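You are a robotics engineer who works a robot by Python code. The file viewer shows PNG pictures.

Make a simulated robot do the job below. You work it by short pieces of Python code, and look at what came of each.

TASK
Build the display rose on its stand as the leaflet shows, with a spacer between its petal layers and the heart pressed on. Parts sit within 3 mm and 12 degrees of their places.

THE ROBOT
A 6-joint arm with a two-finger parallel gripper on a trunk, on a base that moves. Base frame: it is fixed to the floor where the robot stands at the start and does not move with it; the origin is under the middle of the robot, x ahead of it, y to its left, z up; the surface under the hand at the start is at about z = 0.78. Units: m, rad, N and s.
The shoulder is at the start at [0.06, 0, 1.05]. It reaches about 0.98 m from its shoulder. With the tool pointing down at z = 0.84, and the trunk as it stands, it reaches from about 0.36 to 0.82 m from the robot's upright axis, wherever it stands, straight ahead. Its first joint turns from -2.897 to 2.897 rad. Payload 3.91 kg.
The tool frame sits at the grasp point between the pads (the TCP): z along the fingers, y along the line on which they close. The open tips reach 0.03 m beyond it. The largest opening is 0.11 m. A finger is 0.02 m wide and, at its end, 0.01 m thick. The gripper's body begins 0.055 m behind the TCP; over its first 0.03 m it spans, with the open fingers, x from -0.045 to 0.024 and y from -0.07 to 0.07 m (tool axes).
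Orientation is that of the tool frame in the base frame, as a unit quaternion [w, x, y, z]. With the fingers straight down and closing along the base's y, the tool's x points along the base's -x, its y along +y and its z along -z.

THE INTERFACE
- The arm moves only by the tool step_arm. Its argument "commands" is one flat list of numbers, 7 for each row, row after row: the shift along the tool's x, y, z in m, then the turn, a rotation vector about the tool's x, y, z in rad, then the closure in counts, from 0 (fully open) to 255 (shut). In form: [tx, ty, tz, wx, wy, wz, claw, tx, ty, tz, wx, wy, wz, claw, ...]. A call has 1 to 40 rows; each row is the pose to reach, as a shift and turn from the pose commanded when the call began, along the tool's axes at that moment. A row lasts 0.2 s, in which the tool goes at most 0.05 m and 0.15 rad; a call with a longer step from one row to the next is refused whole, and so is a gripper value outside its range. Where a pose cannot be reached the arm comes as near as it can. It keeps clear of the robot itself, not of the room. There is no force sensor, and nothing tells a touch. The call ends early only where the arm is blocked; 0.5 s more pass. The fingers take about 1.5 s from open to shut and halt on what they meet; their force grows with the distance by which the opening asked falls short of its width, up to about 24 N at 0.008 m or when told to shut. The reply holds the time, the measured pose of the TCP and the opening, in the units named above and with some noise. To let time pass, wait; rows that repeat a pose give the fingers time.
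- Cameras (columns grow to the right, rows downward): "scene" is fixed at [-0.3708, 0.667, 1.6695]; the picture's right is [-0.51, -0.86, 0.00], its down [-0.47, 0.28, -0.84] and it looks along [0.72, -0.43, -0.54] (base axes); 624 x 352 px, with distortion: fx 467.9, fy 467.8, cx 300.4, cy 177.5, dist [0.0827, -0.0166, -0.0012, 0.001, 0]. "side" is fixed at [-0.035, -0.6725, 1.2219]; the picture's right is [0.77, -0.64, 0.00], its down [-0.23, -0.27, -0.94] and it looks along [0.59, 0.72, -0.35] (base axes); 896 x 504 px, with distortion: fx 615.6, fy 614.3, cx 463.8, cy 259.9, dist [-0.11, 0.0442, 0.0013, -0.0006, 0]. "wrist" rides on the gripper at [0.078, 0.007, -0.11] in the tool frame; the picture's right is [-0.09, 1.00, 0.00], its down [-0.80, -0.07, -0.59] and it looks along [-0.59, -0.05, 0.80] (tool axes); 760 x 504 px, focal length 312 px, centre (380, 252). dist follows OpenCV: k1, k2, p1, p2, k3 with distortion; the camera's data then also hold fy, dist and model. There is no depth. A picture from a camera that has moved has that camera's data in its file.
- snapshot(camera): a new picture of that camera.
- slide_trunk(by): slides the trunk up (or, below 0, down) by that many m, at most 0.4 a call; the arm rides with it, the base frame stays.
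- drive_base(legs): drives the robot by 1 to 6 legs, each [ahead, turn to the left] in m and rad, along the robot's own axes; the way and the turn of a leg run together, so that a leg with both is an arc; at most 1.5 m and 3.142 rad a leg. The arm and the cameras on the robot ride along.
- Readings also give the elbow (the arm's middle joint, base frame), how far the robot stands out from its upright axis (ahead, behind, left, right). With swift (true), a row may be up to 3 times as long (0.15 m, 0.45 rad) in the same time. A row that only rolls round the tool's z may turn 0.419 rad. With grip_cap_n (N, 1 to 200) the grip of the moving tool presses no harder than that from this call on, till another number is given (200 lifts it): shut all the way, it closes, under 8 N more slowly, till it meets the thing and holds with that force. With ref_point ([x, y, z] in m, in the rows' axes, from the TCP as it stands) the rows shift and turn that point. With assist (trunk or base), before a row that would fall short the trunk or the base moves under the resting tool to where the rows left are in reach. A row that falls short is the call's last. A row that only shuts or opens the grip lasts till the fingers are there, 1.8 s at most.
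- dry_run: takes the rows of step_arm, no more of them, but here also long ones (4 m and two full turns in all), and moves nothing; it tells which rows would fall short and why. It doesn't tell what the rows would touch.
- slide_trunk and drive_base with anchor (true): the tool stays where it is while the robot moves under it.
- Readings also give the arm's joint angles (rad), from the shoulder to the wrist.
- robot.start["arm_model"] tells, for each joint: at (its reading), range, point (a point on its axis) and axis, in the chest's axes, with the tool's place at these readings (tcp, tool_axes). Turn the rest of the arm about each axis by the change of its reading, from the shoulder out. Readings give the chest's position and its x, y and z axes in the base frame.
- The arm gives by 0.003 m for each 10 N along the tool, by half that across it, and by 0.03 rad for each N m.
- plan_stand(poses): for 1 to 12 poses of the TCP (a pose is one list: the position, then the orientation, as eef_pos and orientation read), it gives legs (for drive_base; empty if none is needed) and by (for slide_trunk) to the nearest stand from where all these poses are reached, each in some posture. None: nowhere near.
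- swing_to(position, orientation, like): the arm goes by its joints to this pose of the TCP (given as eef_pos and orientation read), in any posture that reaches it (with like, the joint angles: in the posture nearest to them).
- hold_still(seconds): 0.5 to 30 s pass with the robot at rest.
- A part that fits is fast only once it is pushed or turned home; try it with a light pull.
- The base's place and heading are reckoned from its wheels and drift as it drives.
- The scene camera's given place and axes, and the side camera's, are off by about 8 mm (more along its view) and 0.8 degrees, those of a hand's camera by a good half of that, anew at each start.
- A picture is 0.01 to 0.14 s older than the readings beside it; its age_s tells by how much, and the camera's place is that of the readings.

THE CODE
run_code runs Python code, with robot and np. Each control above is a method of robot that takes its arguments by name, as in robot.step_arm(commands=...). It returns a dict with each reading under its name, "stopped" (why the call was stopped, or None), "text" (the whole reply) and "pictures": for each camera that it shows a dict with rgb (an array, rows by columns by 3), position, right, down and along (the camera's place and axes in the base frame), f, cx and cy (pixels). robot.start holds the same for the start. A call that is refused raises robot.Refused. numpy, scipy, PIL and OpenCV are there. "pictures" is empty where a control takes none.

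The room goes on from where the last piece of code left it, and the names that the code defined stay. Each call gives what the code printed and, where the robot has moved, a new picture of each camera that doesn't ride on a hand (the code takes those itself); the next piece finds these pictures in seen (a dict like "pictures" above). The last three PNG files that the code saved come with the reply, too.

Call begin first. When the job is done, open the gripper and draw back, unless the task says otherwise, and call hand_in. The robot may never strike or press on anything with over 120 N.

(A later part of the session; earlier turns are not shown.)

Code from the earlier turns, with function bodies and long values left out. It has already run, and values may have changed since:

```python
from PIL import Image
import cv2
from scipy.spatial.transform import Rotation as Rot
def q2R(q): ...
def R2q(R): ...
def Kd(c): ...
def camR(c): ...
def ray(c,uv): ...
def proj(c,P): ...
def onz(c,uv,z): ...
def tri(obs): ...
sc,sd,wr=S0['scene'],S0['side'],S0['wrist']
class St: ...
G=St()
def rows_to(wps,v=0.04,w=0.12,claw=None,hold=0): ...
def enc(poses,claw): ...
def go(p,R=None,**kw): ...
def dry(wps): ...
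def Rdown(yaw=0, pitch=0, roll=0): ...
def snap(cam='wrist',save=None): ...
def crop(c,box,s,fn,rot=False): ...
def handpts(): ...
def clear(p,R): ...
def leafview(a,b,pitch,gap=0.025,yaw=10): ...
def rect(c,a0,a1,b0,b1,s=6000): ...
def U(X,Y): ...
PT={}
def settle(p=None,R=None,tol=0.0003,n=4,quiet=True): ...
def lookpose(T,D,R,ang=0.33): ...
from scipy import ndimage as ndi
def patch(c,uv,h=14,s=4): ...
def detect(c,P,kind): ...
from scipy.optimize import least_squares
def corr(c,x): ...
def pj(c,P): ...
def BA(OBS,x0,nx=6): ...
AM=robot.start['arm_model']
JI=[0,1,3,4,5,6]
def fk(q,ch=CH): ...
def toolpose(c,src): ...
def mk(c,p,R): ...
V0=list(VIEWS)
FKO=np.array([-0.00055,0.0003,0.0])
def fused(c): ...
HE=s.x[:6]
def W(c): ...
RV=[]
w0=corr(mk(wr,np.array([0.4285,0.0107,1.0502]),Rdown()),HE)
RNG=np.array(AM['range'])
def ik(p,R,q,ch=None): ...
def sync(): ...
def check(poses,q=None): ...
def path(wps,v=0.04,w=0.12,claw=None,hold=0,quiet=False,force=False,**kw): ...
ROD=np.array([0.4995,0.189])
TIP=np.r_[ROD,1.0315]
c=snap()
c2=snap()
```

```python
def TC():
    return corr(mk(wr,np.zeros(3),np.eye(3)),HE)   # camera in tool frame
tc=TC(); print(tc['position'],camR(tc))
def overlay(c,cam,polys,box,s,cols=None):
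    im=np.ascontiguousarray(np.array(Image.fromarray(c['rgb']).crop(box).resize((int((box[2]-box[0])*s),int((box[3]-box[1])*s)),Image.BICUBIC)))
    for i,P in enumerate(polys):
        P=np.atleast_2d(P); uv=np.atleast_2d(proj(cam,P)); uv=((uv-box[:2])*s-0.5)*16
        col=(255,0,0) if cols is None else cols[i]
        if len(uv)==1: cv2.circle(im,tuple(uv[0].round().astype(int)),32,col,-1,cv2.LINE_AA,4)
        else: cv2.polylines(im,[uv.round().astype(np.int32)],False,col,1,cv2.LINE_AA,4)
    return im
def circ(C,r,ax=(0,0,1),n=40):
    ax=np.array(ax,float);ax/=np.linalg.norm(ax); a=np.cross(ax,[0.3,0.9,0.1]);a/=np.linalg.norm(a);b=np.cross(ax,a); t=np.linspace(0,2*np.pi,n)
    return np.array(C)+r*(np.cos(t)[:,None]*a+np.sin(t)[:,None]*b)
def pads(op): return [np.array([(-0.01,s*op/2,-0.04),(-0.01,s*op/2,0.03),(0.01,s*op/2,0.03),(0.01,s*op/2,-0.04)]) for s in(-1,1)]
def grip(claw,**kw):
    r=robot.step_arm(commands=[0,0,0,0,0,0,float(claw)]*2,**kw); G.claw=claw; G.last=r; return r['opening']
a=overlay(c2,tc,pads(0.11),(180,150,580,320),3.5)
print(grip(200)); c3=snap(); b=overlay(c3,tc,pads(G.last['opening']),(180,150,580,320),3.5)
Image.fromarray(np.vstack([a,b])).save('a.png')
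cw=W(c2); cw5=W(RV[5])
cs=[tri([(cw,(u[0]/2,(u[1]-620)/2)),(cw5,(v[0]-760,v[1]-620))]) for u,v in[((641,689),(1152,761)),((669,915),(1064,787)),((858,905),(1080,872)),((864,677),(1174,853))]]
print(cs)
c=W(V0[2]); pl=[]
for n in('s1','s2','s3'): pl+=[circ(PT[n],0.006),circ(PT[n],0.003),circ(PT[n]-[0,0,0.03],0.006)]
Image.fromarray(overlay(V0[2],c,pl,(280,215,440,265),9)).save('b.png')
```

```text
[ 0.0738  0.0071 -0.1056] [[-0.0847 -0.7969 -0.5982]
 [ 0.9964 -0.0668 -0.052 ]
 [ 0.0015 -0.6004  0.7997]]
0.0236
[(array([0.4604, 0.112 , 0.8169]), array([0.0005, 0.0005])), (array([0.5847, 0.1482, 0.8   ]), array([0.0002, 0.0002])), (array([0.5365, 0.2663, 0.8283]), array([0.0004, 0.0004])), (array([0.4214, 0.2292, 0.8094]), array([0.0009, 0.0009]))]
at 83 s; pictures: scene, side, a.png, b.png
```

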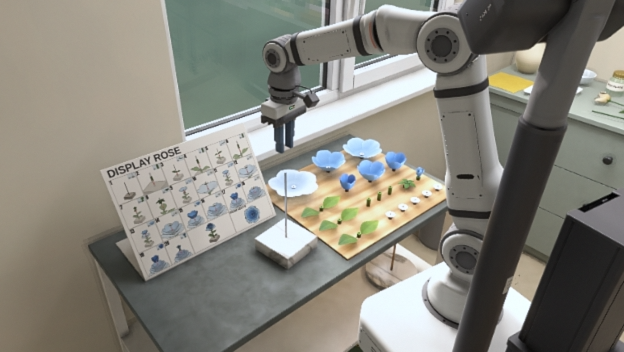

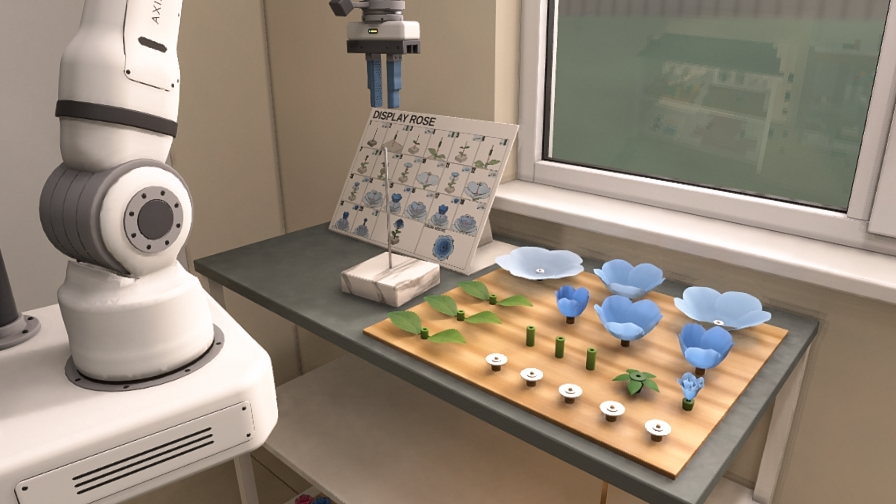

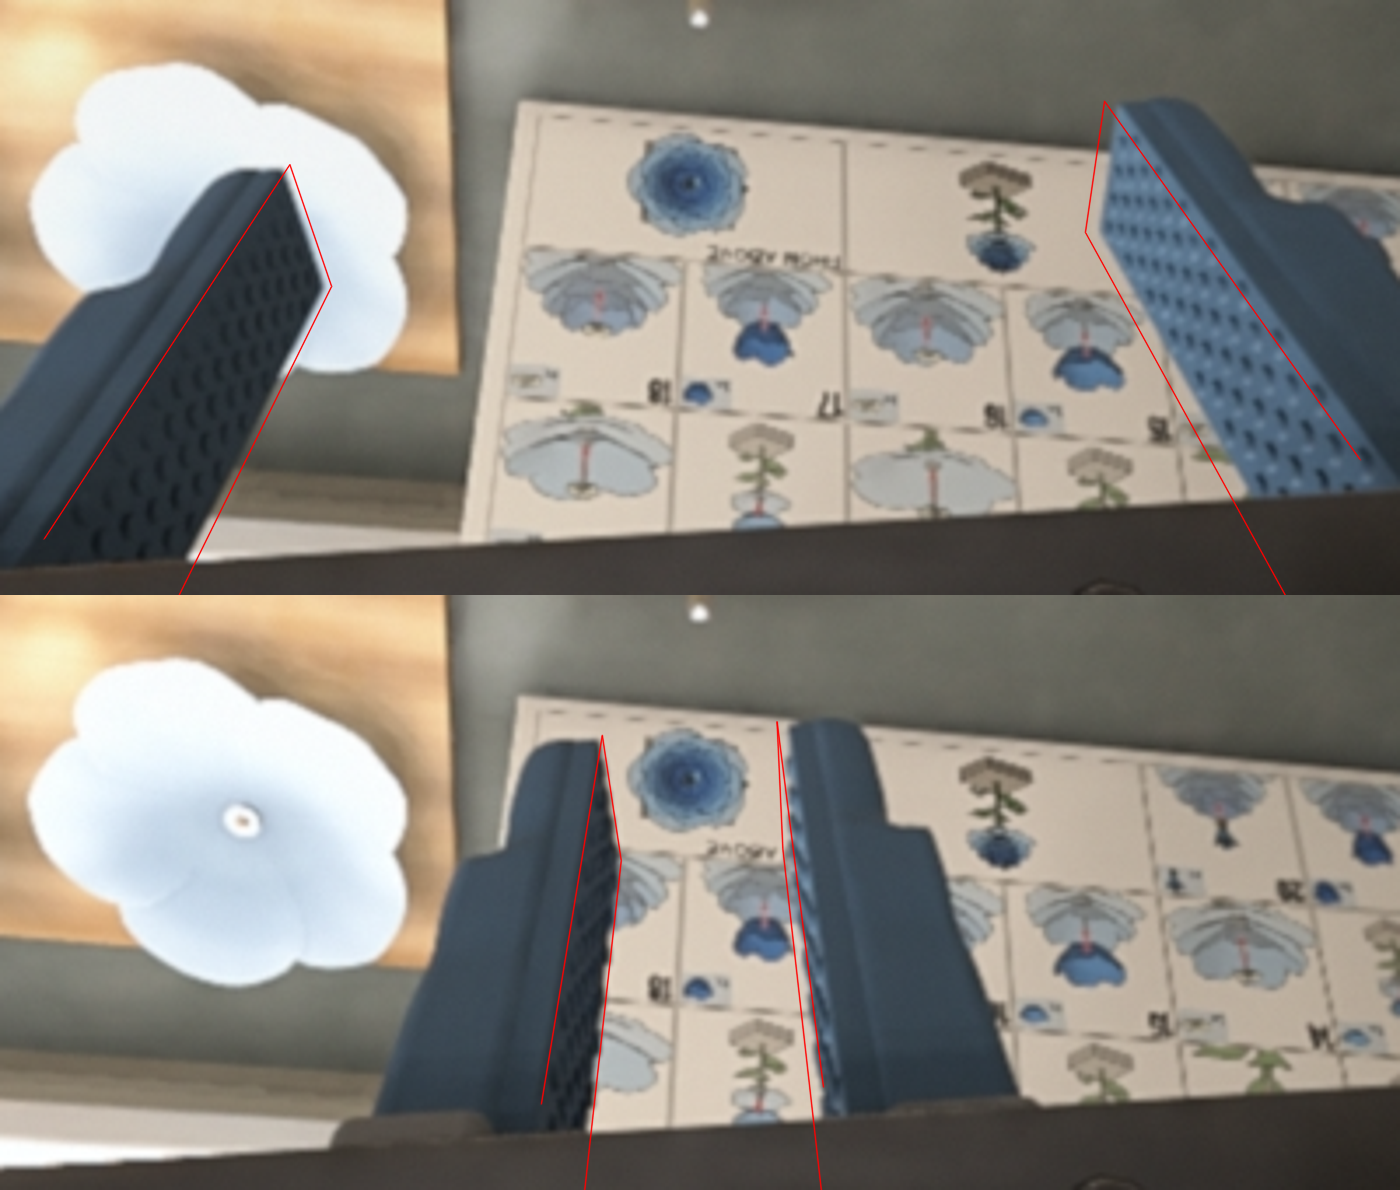

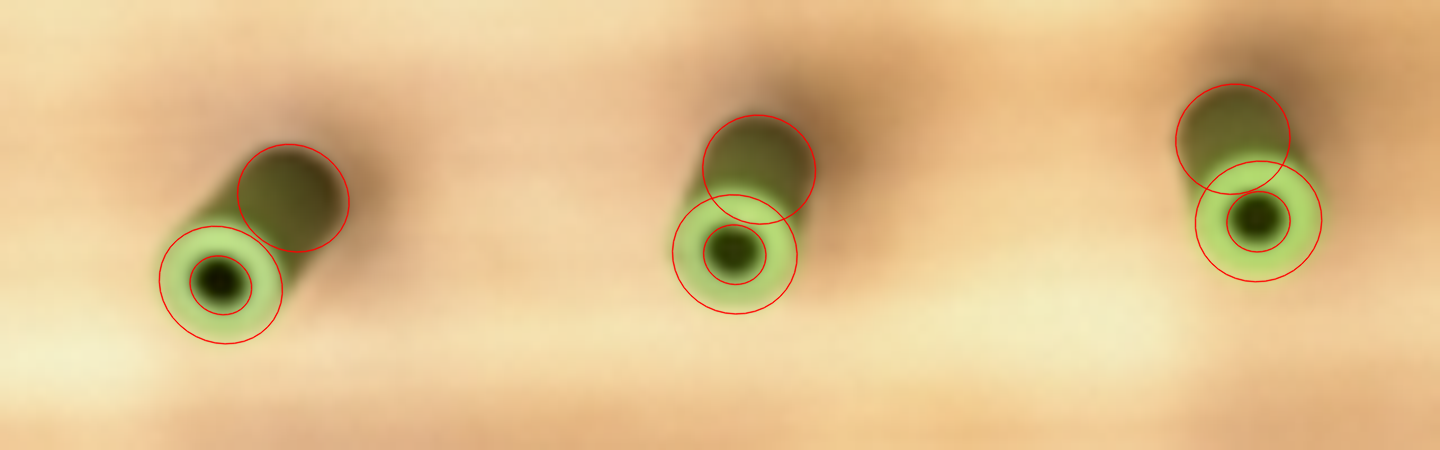

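```python
def avgside(n=6,cam='side'):
    cs=[robot.snapshot(camera=cam)['pictures'][cam] for i in range(n)]
    d=dict(cs[0]); d['rgb']=np.mean([c['rgb'] for c in cs],0).round().astype(np.uint8); return d
sdi=avgside()
def SU(X,Y): return (340+X/3,220+Y/3)
so=dict(s1=SU(572,320),s2=SU(660,353),s3=SU(754,388),w1=SU(469,415),w2=SU(575,460),w3=SU(691,509),w4=SU(817,563),w5=SU(954,620),cal=SU(895,467),P2=SU(1135,307),l1=SU(254,326),l2=SU(362,274),l3=SU(458,227))
Pw=[PT[n] for n in so]+[TIP]; uv=list(so.values())+[(386,147)]
s=least_squares(lambda x:np.r_[(proj(corr(sd,x),Pw)-uv).ravel(),x[:3]/0.02*0.4],np.zeros(6),x_scale=0.001,loss='soft_l1'); print(s.x,s.fun.round(1)); SE=s.x
SD=corr(sd,SE)
print('base top z', tri([(SD,(390.5,267.5)),(cw,(379.5,93))]))
c=W(V0[2])
for nm,u,v in[('l1 Ltip',U(142,417),SU(142,279)),('l1 Rtip',U(562,381),SU(377,369)),('l2 Ltip',U(188,213),SU(252,231)),('l2 Rtip',U(568,185),SU(485,310))]:
    print(nm,tri([(c,u),(SD,v)]))
Image.fromarray(overlay(sdi,SD,[np.r_[ROD,z] for z in(0.825,1.0315)]+[PT['l1'],PT['l1']-[0,0,0.016]],(330,130,550,360),6)).save('a.png')
```

```text
[-0.0029  0.0057 -0.     -0.0001 -0.0028 -0.0077] [ 0.3  0.4  0.5  0.1  0.7  0.2 -0.9  0.7 -0.3  0.5 -0.2 -0.1 -0.2 -0.2  0.4 -0.1  0.2 -0.1 -0.4 -0.2 -0.4 -0.5 -0.2 -0.8  0.1 -0.5  0.4  0.8 -0.1
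  0.1 -0. ]
base top z (array([0.499 , 0.1895, 0.8192]), array([0.0004, 0.0004]))
l1 Ltip (array([0.4154, 0.0707, 0.8008]), array([0.0009, 0.0009]))
l1 Rtip (array([ 0.4429, -0.0884,  0.806 ]), array([0.0002, 0.0002]))
l2 Ltip (array([0.4948, 0.0837, 0.8013]), array([0.0008, 0.0008]))
l2 Rtip (array([ 0.5217, -0.0759,  0.8069]), array([0.0003, 0.0003]))
at 83 s; pictures: a.png
```

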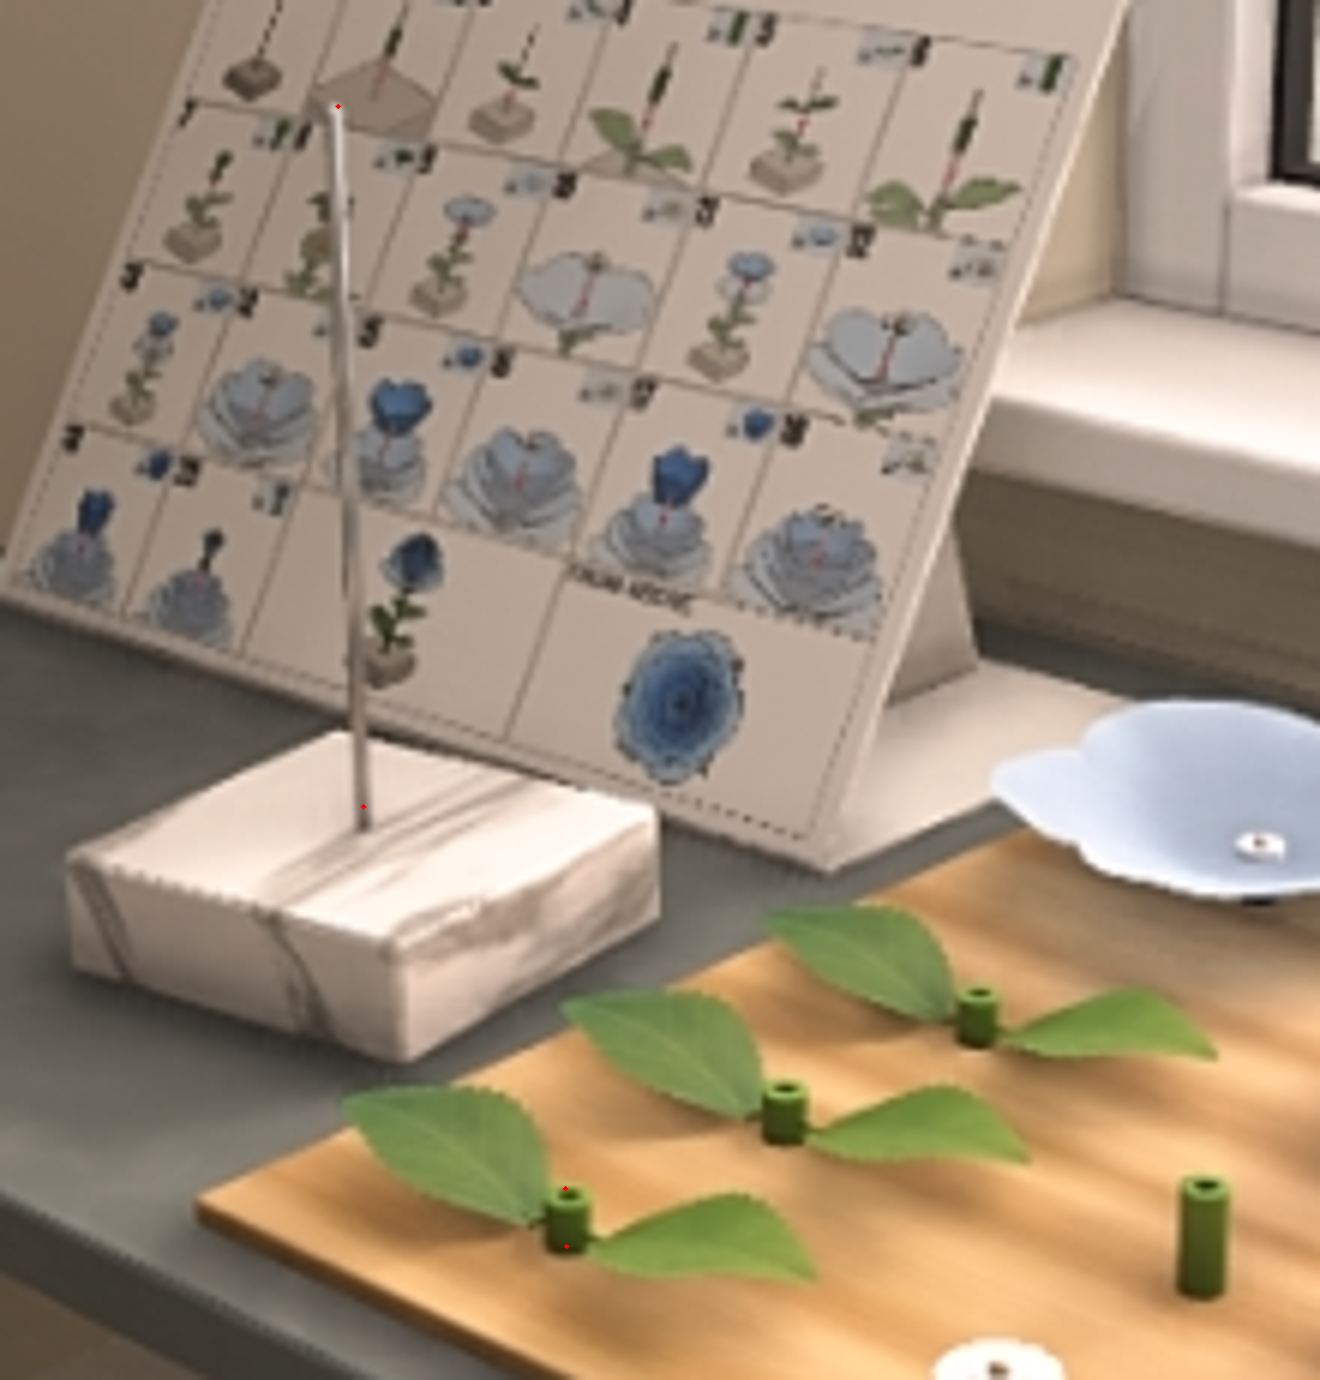

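```python
def claw_for(op): return float(np.clip(255*(1-op/0.11),0,255))
def meas():
    c=snap(); d=W(c); return d
def reach(p,R,tol=0.0005,n=3,v=0.01,verbose=True):
    # closed loop on the fused readings
    for i in range(n+1):
        d=meas(); e=p-d['tp']; er=Rot.from_matrix(R@d['tR'].T).as_rotvec()
        if verbose: print('  res',(e*1000).round(1),(er*1000).round(0))
        if (np.linalg.norm(e)<tol and np.linalg.norm(er)<0.006) or i==n: return d
        go(G.p+e*0.8,Rot.from_rotvec(er*(0.7 if np.linalg.norm(er)>0.003 else 0)).as_matrix()@G.R,v=v,hold=1,quiet=True)
YOFF=0.0005
Rs=Rdown(130,-48)
gs=np.array([0,YOFF,0.020])
def sleeve_pose(top,R): return np.array(top)-[0,0,0.008]-R@gs
for n in('s1','s2','s3'):
    p=sleeve_pose(PT[n],Rs)
    poses,_=rows_to([([0.52,-0.1,1.12],Rdown(60,0)),([0.52,-0.1,1.0],Rs),(p+[0,0,0.05],Rs),(p,Rs),(p+[0,0,0.27],Rs),(sleeve_pose(TIP+[0,0,0.06],Rs),Rs),(sleeve_pose(np.r_[ROD,0.85],Rs),Rs)])
    bad,Q=check(poses); print(n,bad,Q.min(0),Q.max(0),Q[-1])
p=sleeve_pose(PT['s1'],Rs)
path([([0.52,-0.1,1.12],Rdown(60,0)),([0.52,-0.1,1.0],Rs),(p+[0,0,0.04],Rs)],hold=2)
d=reach(p+[0,0,0.04],Rs)
pl=[]
for n in('s1','s2','s3'): pl+=[circ(PT[n],0.006),circ(PT[n],0.003),circ(PT[n]-[0,0,0.03],0.006)]
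Image.fromarray(overlay(d,d,pl,(230,60,530,310),4)).save('a.png')
```

```text
s1 None [-0.7639  0.0646  0.      1.724  -2.1835  0.6133 -1.3365] [0.2138 0.7285 0.     2.3576 0.007  1.204  0.047 ] [-0.7639  0.7215  0.      2.0573 -1.2061  0.9168 -0.4625]
s2 None [-0.7639  0.0682  0.      1.724  -2.3026  0.5365 -1.3365] [0.2138 0.7338 0.     2.3461 0.007  1.204  0.047 ] [-0.7639  0.7215  0.      2.0573 -1.2061  0.9168 -0.4625]
s3 None [-0.7639  0.0701  0.      1.724  -2.4071  0.4549 -1.4034] [0.2405 0.7455 0.     2.3402 0.007  1.204  0.047 ] [-0.7639  0.7215  0.      2.0573 -1.2061  0.9168 -0.4625]
at [ 0.5257 -0.1121  0.8611] err mm [ 2.8  0.3 -1.2] rot [ 0.005 -0.     0.005] open 0.0236 t 88.7
  res [-2.9 -0.2  1.6] [-5. -2. -5.]
  res [-0.1  0.6  0.6] [ 3. -7. -5.]
  res [ 0.8  0.  -0.8] [1. 3. 2.]
  res [ 0.9  0.1 -0.8] [1. 1. 2.]
at 90 s; pictures: scene, side, a.png
```

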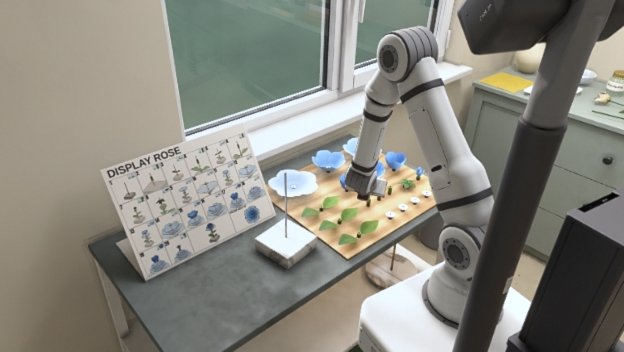

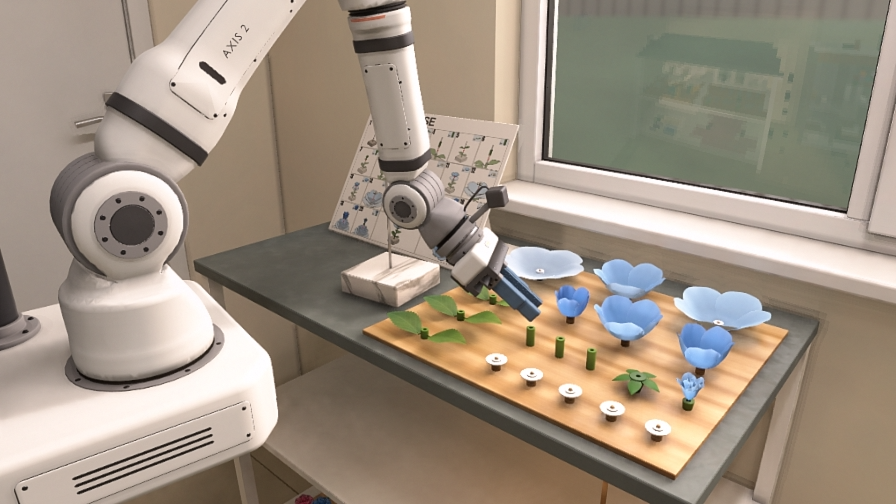

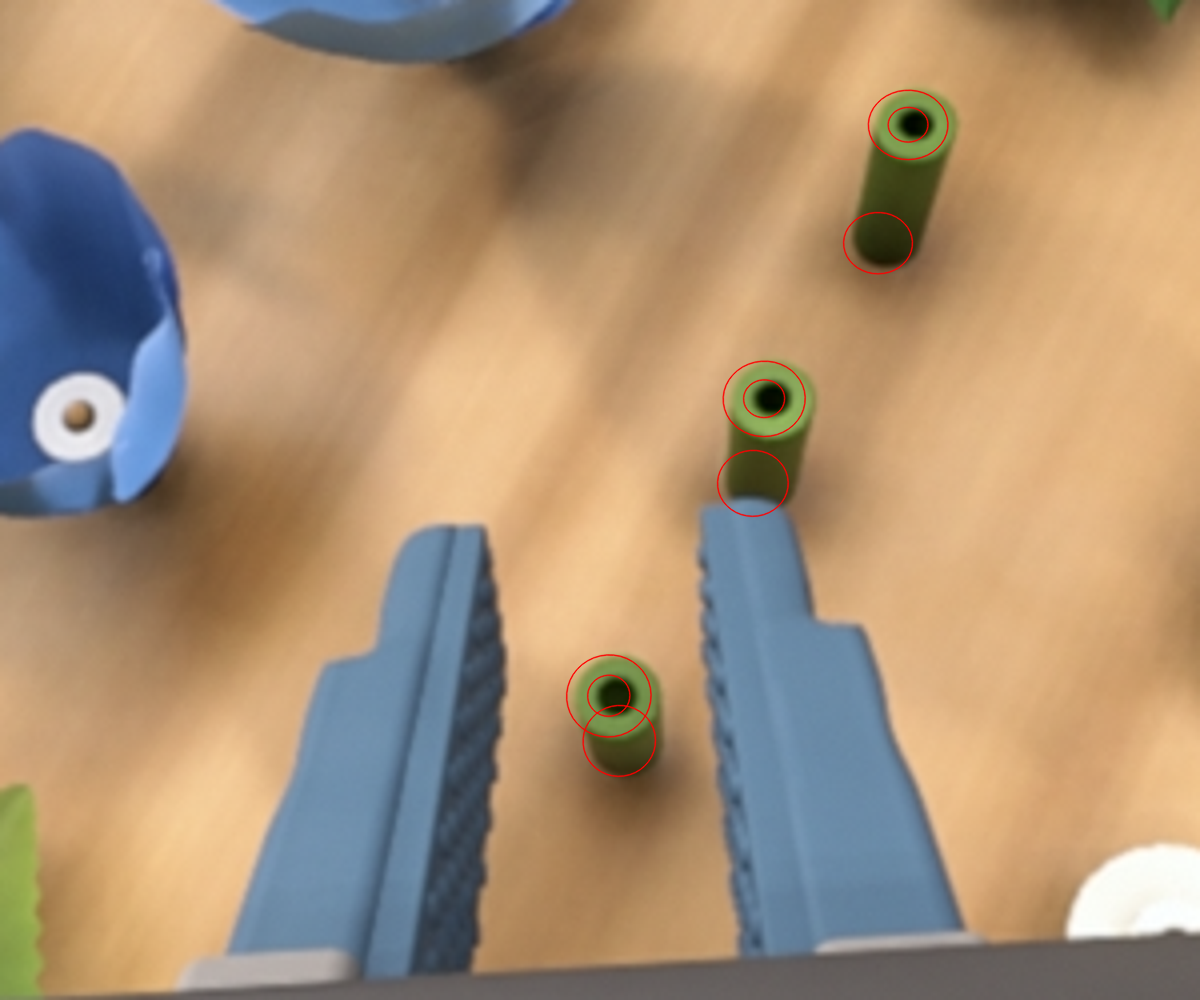

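```python
def holes(d,ns=('s1','s2','s3')):
    out=[]
    for n in ns:
        x=detect2(d,PT[n],1); out.append(onz_(d,x,PT[n][2])-PT[n])
    return np.mean(out,0)
def onz_(c,uv,z):
    v=camR(c)@np.array([(uv[0]-c['cx'])/c['f'],(uv[1]-c['cy'])/c['f'],1]); o=c['position']; return o+v*(z-o[2])/v[2]
def detect2(c,P,ch,sig=1.8,win=4,sign=1):
    uv=pj(c,P); sc_=c['f']/((P-c['position'])@c['along'])/1000
    g=c['rgb'].astype(float)[...,ch]; s=sig*sc_
    L=sign*ndi.gaussian_laplace(g,s)*s*s
    h=int(win*sc_)+2; x0,y0=int(uv[0]),int(uv[1])
    Wn=L[y0-h:y0+h+1,x0-h:x0+h+1]; j,i=np.unravel_index(Wn.argmax(),Wn.shape)
    if i in(0,2*h) or j in(0,2*h): raise RuntimeError('detect at edge')
    dx=0.5*(Wn[j,i-1]-Wn[j,i+1])/(Wn[j,i-1]-2*Wn[j,i]+Wn[j,i+1]); dy=0.5*(Wn[j-1,i]-Wn[j+1,i])/(Wn[j-1,i]-2*Wn[j,i]+Wn[j+1,i])
    return np.array([x0-h+i+dx+0.5,y0-h+j+dy+0.5])
p0=G.p.copy(); R0=G.R.copy(); dref=meas()
def vis(d):
    e=dict(dref); e['rgb']=d['rgb']; out=[]
    for n in('s1','s2'):
        uv=detect2({**d},PT[n],1); out.append(onz_(e,uv,PT[n][2]))
    return -np.mean(out,0)
v0=vis(dref)
for ax in(0,1):
    for k in[0.5,1,1.5,2,2.5,3,2.5,2,1.5,1,0.5,0]:
        dp=np.zeros(3);dp[ax]=k/1000; go(p0+dp,R0,hold=1,quiet=True); d=meas()
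        print(ax,k,'vis',((vis(d)-v0)*1000)[:2].round(2),'fused',((d['tp']-dref['tp'])*1000).round(1),'fk',((fk(G.last['joint angles'])[0]-dref['tp'])*1000).round(1),np.array(G.last['joint angles'])[JI],G.last['time'])
```

```text
0 0.5 vis [1.87 0.22] fused [ 1.8 -0.1  0.6] fk [ 2.3 -0.3  0.3] [-0.014  0.613  2.337 -2.094  0.73  -0.222] 90.8
0 1 vis [1.74 0.07] fused [ 1.9 -0.2  0.6] fk [ 2.5 -0.1  0.4] [-0.014  0.613  2.337 -2.096  0.73  -0.222] 91.3
0 1.5 vis [2.52 1.05] fused [ 2.9  0.9 -0.2] fk [3.3 1.1 0.2] [-0.017  0.614  2.335 -2.093  0.73  -0.223] 91.8
0 2 vis [2.5  1.15] fused [ 2.9  0.9 -0.2] fk [3.3 1.1 0.2] [-0.017  0.614  2.335 -2.093  0.73  -0.223] 92.3
0 2.5 vis [3.59 0.69] fused [ 4.   0.7 -0.1] fk [ 4.3  0.6 -0.1] [-0.016  0.616  2.332 -2.093  0.73  -0.225] 92.8
0 3 vis [3.44 0.71] fused [ 3.9  0.7 -0.1] fk [ 4.3  0.6 -0.1] [-0.016  0.616  2.332 -2.093  0.73  -0.225] 93.3
0 2.5 vis [ 3.08 -0.09] fused [ 2.8 -0.6  0.1] fk [ 3.2 -1.1 -0.4] [-0.012  0.616  2.334 -2.096  0.73  -0.222] 93.8
0 2 vis [2.15 0.61] fused [ 2.1  0.2 -0.2] fk [ 3.  -0.3 -0.5] [-0.014  0.616  2.335 -2.096  0.731 -0.22 ] 94.3
0 1.5 vis [2.26 0.62] fused [ 2.1  0.2 -0.2] fk [ 3.  -0.3 -0.5] [-0.014  0.616  2.335 -2.096  0.731 -0.22 ] 94.8
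0 1 vis [1.41 1.22] fused [ 2.   1.  -0.9] fk [ 2.4  0.4 -0.6] [-0.016  0.616  2.337 -2.096  0.733 -0.218] 95.3
0 0.5 vis [-0.01  1.05] fused [ 0.8  0.9 -1.4] fk [ 1.4  0.7 -1.1] [-0.016  0.616  2.34  -2.101  0.733 -0.213] 95.8
0 0 vis [-0.08 -0.15] fused [ 0.2 -0.6 -0.2] fk [ 0.8 -1.  -0. ] [-0.012  0.613  2.342 -2.103  0.733 -0.215] 96.4
1 0.5 vis [0.43 0.78] fused [ 0.8  0.6 -0.4] fk [ 1.5  0.5 -0.2] [-0.016  0.614  2.34  -2.098  0.733 -0.216] 96.9
1 1 vis [0.41 0.76] fused [ 0.8  0.6 -0.4] fk [ 1.5  0.5 -0.2] [-0.016  0.614  2.34  -2.098  0.733 -0.216] 97.4
1 1.5 vis [0.99 1.67] fused [ 0.9  1.4 -0.8] fk [ 1.2  0.7 -1. ] [-0.017  0.616  2.339 -2.094  0.733 -0.218] 97.9
1 2 vis [1.02 1.73] fused [ 1.   1.5 -0.7] fk [ 1.5  0.8 -1. ] [-0.017  0.616  2.339 -2.096  0.733 -0.218] 98.4
1 2.5 vis [0.85 2.86] fused [1.  3.3 0.1] fk [1.7 2.2 0.3] [-0.021  0.613  2.339 -2.089  0.733 -0.22 ] 98.9
1 3 vis [0.54 3.25] fused [ 0.8  3.8 -0.4] fk [ 1.4  3.3 -0.4] [-0.023  0.614  2.34  -2.091  0.733 -0.218] 99.7
1 2.5 vis [0.53 3.22] fused [ 0.8  3.8 -0.5] fk [ 1.4  3.3 -0.4] [-0.023  0.614  2.34  -2.091  0.733 -0.218] 100.2
1 2 vis [0.09 2.41] fused [ 0.4  2.1 -0.7] fk [ 0.4  1.6 -0.7] [-0.019  0.614  2.342 -2.094  0.733 -0.215] 100.7
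1 1.5 vis [-0.33  1.72] fused [ 0.3  1.4 -0.6] fk [ 0.9  0.8 -0.3] [-0.017  0.614  2.342 -2.1    0.735 -0.213] 101.3
1 1 vis [-0.46  1.7 ] fused [ 0.3  1.5 -0.6] fk [ 0.9  0.8 -0.3] [-0.017  0.614  2.342 -2.1    0.735 -0.213] 101.8
1 0.5 vis [0.62 1.24] fused [ 1.6  1.1 -1.3] fk [ 1.8  0.7 -0.9] [-0.016  0.616  2.339 -2.1    0.733 -0.215] 102.3
1 0 vis [ 1.2  -0.38] fused [ 1.5 -0.4 -0.1] fk [ 1.7 -0.9 -0.3] [-0.012  0.614  2.339 -2.1    0.731 -0.218] 102.8
at 103 s; pictures: scene, side
```

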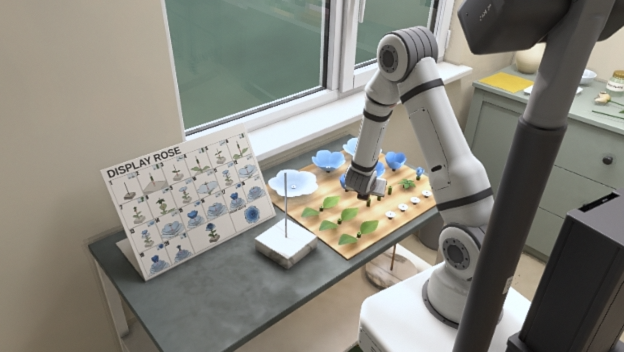

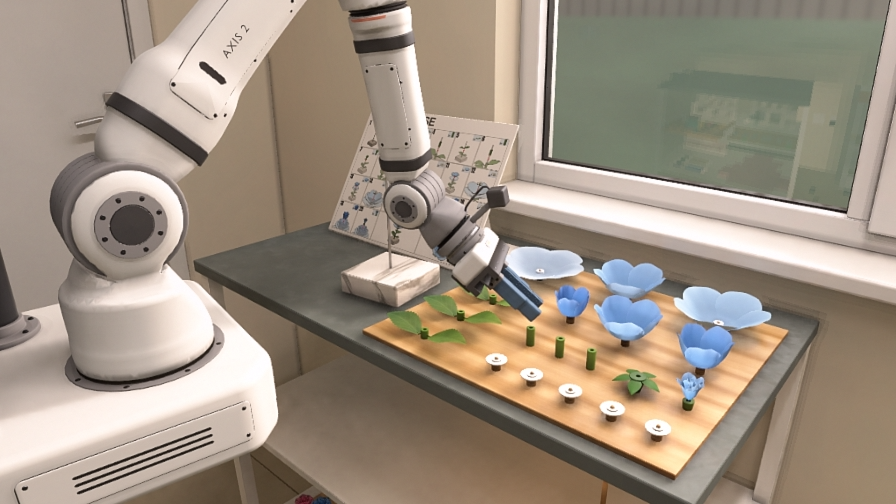

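```python
def intool(d,P): return d['tR'].T@(np.asarray(P)-d['tp'])
def reach(p,R,tol=0.0006,n=3,v=0.01,verbose=False,gain=0.6):
    for i in range(n+1):
        d=meas(); e=p-d['tp']; er=Rot.from_matrix(R@d['tR'].T).as_rotvec()
        if verbose: print('  res',(e*1000).round(1),(er*1000).round(0))
        if (np.linalg.norm(e)<tol and np.linalg.norm(er)<0.008) or i==n: return d
        go(G.p+e*gain,Rot.from_rotvec(er*(0.5 if np.linalg.norm(er)>0.005 else 0)).as_matrix()@G.R,v=v,hold=1,quiet=True)
d=meas(); top=onz_(d,detect2(d,PT['s1'],1),0.8155); print(top,PT['s1'])
p=sleeve_pose(top,Rs)
go(G.p+(p-d['tp']),v=0.01,hold=1)
d=reach(p,Rs,verbose=True)
t2=onz_(d,detect2(d,top,1),0.8155); print(t2,intool(d,t2))
s_=avgside(3)
a=overlay(d,d,[circ(t2,0.006),circ(t2,0.003),circ(t2-[0,0,0.03],0.006)],(320,150,440,270),6)
b=overlay(s_,SD,[t2],(470,270,590,390),6)
Image.fromarray(np.hstack([a,b])).save('a.png')
```

```text
[ 0.5343 -0.1245  0.8155] [ 0.5348 -0.1238  0.8157]
at [ 0.5227 -0.1121  0.8213] err mm [ 2.   0.6 -2. ] rot [0.002 0.002 0.001] open 0.0236 t 104.2
  res [ 0.2 -0.9  1.3] [0. 2. 2.]
  res [ 0.5 -0.1  0.8] [-0.  2.  2.]
  res [ 0.5 -0.1 -0.2] [1. 1. 2.]
[ 0.5339 -0.125   0.8155] [0.0061 0.0008 0.0152]
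at 105 s; pictures: scene, side, a.png
```

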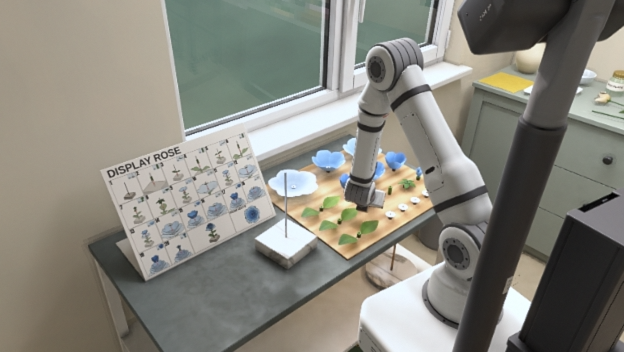

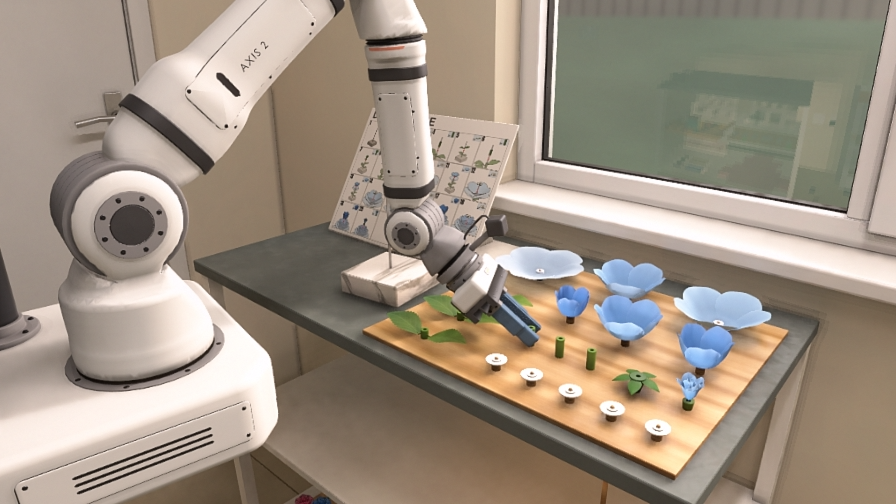

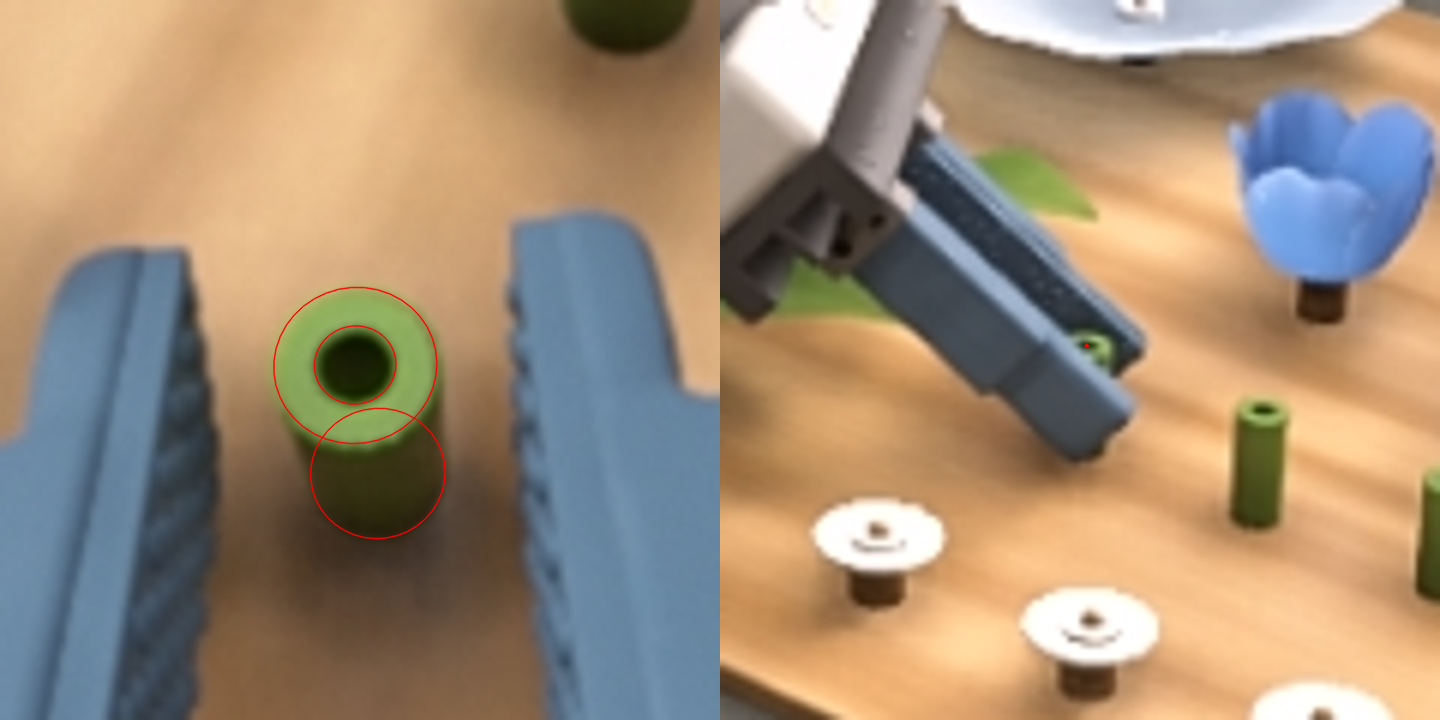

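```python
d0=d
print(grip(255,grip_cap_n=12)); d1=meas()
go(G.p+[0,0,0.03],v=0.01,hold=1); d2=meas(); print(G.last['opening'])
tt=intool(d0,t2); up=d0['tR'].T@[0,0,1]
def tcam(d):
    e=TC(); e['rgb']=d['rgb']; return e
ims=[]
for dd in(d0,d1,d2):
    print(detect2(tcam(dd),tt,1))
    ims.append(overlay(dd,tc,[circ(tt,0.006,up),circ(tt-up*0.03,0.006,up)],(345,180,425,260),6))
s_=avgside(3)
Image.fromarray(np.vstack([np.hstack(ims),overlay(s_,SD,[d2['tp']+d2['tR']@tt,d2['tp']+d2['tR']@(tt-up*0.03)],(410,280,650,360),6)])).save('a.png')
```

```text
0.0111
at [ 0.5231 -0.1127  0.8526] err mm [ 1.   0.1 -2.9] rot [0.001 0.002 0.003] open 0.0111 t 107.7
0.0111
[379.1851 210.8106]
[378.7272 211.1223]
[378.6109 211.1579]
at 108 s; pictures: scene, side, a.png
```

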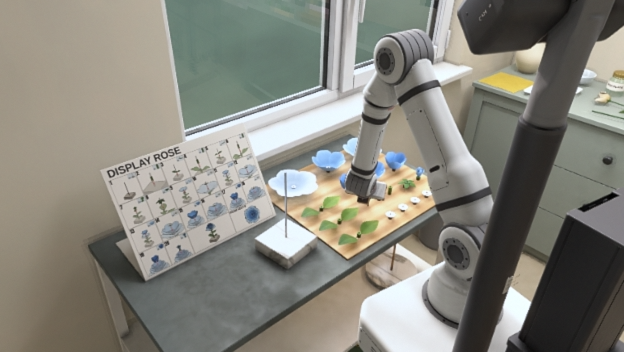

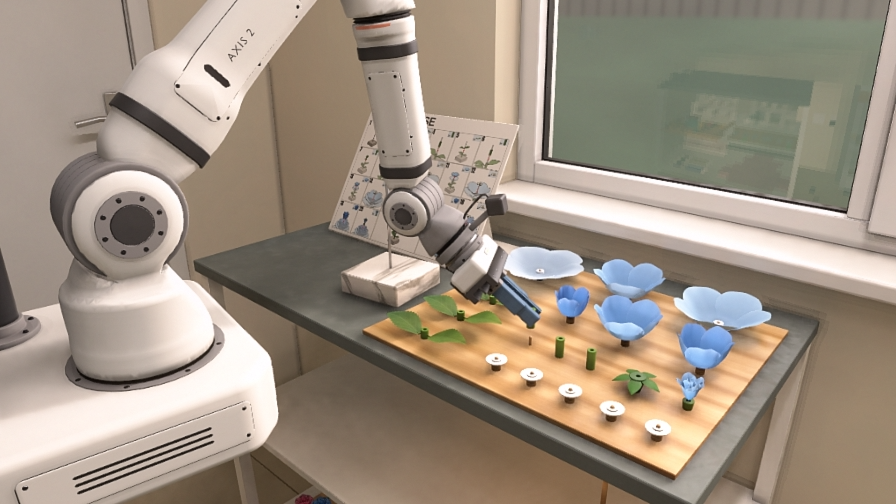

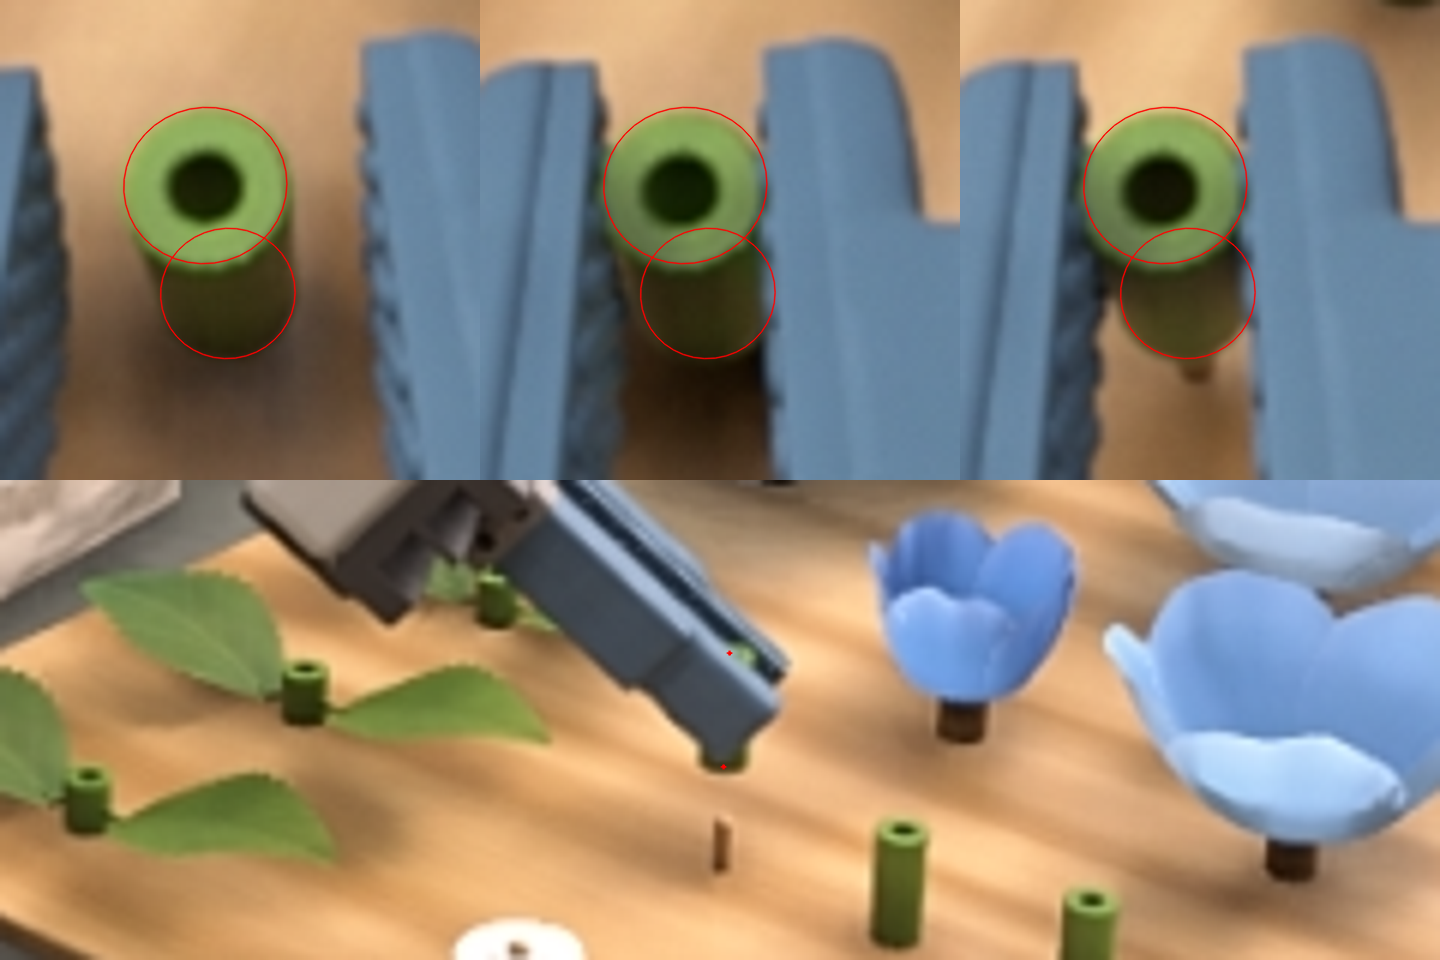

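```python
def onplane_y(uv,y):
    o,v=ray(tc,uv); return o+v*(y-o[1])/v[1]
def onrange(uv,P):
    o,v=ray(tc,uv); return o+v*np.linalg.norm(P-o)
tt=onrange(detect2(tcam(d2),tt,1),tt); print(tt)
G.bot=tt-up*0.0295; G.up=up; G.top=tt
def place_pose(Pb,R): return np.asarray(Pb)-R@G.bot
path([(G.p+[0,0,0.25],None),(place_pose(TIP+[0,0,0.06],Rs),Rs)],hold=1)
TV=[]
for off in([0.02,-0.025,0.03],[-0.022,0.026,0.03],[0,0,0.04]):
    go(place_pose(TIP+off,Rs),Rs,v=0.02,hold=1); d=meas(); TV.append(d)
Image.fromarray(np.hstack([overlay(d,d,[TIP,np.r_[ROD,0.82]],(330,110,430,310),5) for d in TV])).save('a.png')
```

```text
[0.006  0.0005 0.0151]
at [0.4901 0.201  1.1267] err mm [ 1.2 -0.4 -0.4] rot [0.    0.007 0.006] open 0.0111 t 111.3
at [0.5101 0.176  1.0967] err mm [ 2.1 -0.1 -1.6] rot [-0.     0.005  0.006] open 0.0111 t 112.2
at [0.4681 0.227  1.0967] err mm [-0.8 -0.2 -1.2] rot [-0.     0.005  0.006] open 0.0111 t 113.5
at [0.4901 0.201  1.1067] err mm [ 2.6 -0.6 -1.4] rot [0.001 0.005 0.007] open 0.0111 t 114.5
at 114 s; pictures: scene, side, a.png
```

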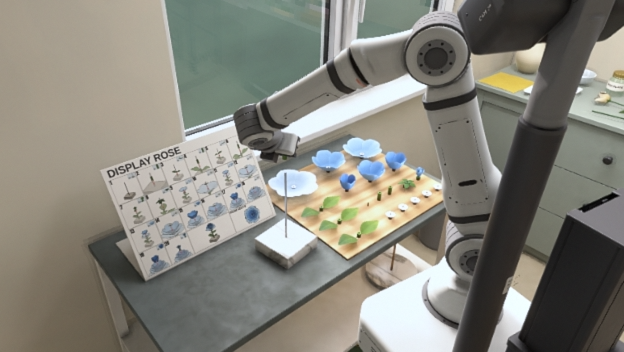

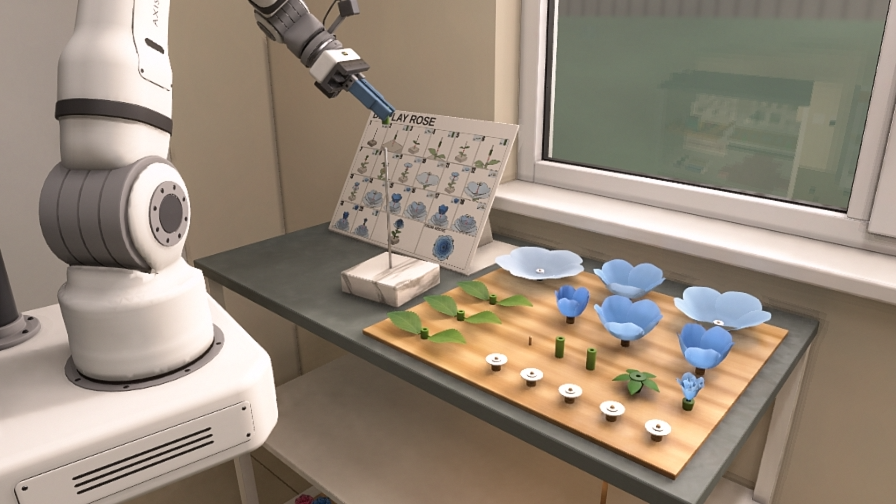

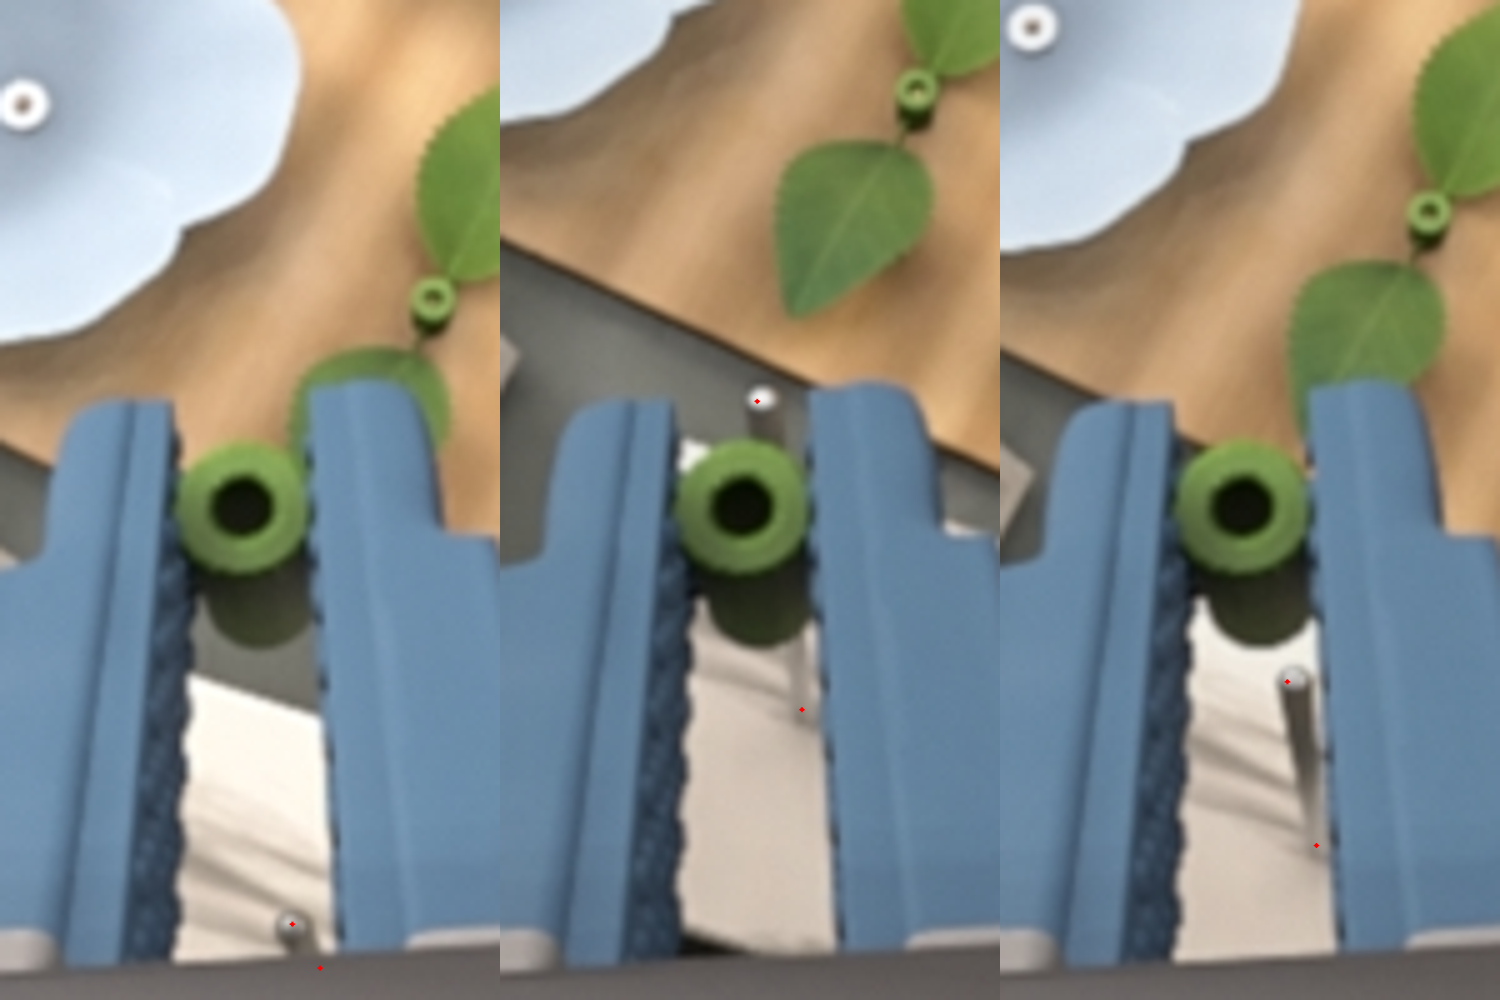

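```python
uvs=[(388.5,294.6),(382.4,189.6),(388.8,245.6)]
print(tri(list(zip(TV,uvs)))); L=[onz_(d,u,1.0315) for d,u in zip(TV,uvs)]; print(np.array(L))
TL=np.mean(L,0)
def botw(d): return d['tp']+d['tR']@G.bot
def align(T,R,tol=0.0005,ztol=0.001,n=6,verbose=True):
    for i in range(n+1):
        d=meas(); e=T-botw(d); er=Rot.from_matrix(R@d['tR'].T).as_rotvec()
        if verbose: print('  off',(e*1000).round(1),(er*1000).round(0))
        if (np.linalg.norm(e[:2])<tol and abs(e[2])<ztol and np.linalg.norm(er)<0.01) or i==n: return d
        dR=Rot.from_rotvec(er*(0.6 if np.linalg.norm(er)>0.006 else 0)).as_matrix()
        b=G.p+G.R@G.bot+e*(0.7 if np.linalg.norm(e)<0.003 else 0.9); Rn=dR@G.R
        go(b-Rn@G.bot,Rn,v=0.01,hold=1,quiet=True)
d=align(TL+[0,0,0.012],Rs,tol=0.0008)
d=align(TL+[0,0,0.003],Rs)
s_=avgside(4)
a=overlay(d,d,[circ(botw(d),0.006),np.array([TL,np.r_[TL[:2],0.82]])],(345,190,425,300),7)
b=overlay(s_,SD,[botw(d),TL],(360,115,415,170),14)
Image.fromarray(np.hstack([a,b])).save('a.png')
```

```text
(array([0.4992, 0.1885, 1.0323]), array([0.0005, 0.0001, 0.0004]))
[[0.4996 0.1889 1.0315]
 [0.4993 0.1883 1.0315]
 [0.4991 0.1881 1.0315]]
  off [ -2.   -0.2 -27. ] [-1. -6. -7.]
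  off [ 1.4 -0.3 -2.8] [-0. -4.  3.]
  off [-1.3  0.5 -0.6] [-1. -5.  3.]
  off [-0.1 -0.1 -0.3] [-1. -4.  2.]
  off [-0.1 -0.1 -9.3] [-1. -4.  2.]
  off [ 0.9 -0.9 -0.7] [-2. -4.  3.]
  off [-0.1 -0.4 -1. ] [-2. -5.  2.]
  off [ 0.1 -0.2 -1.1] [-1. -4.  3.]
  off [0.4 0.8 0.2] [-2. -4.  2.]
  off [0.3 0.7 0.3] [-2. -4.  2.]
  off [-0.   0.2  0.5] [-2. -5.  2.]
at 120 s; pictures: scene, side, a.png
```

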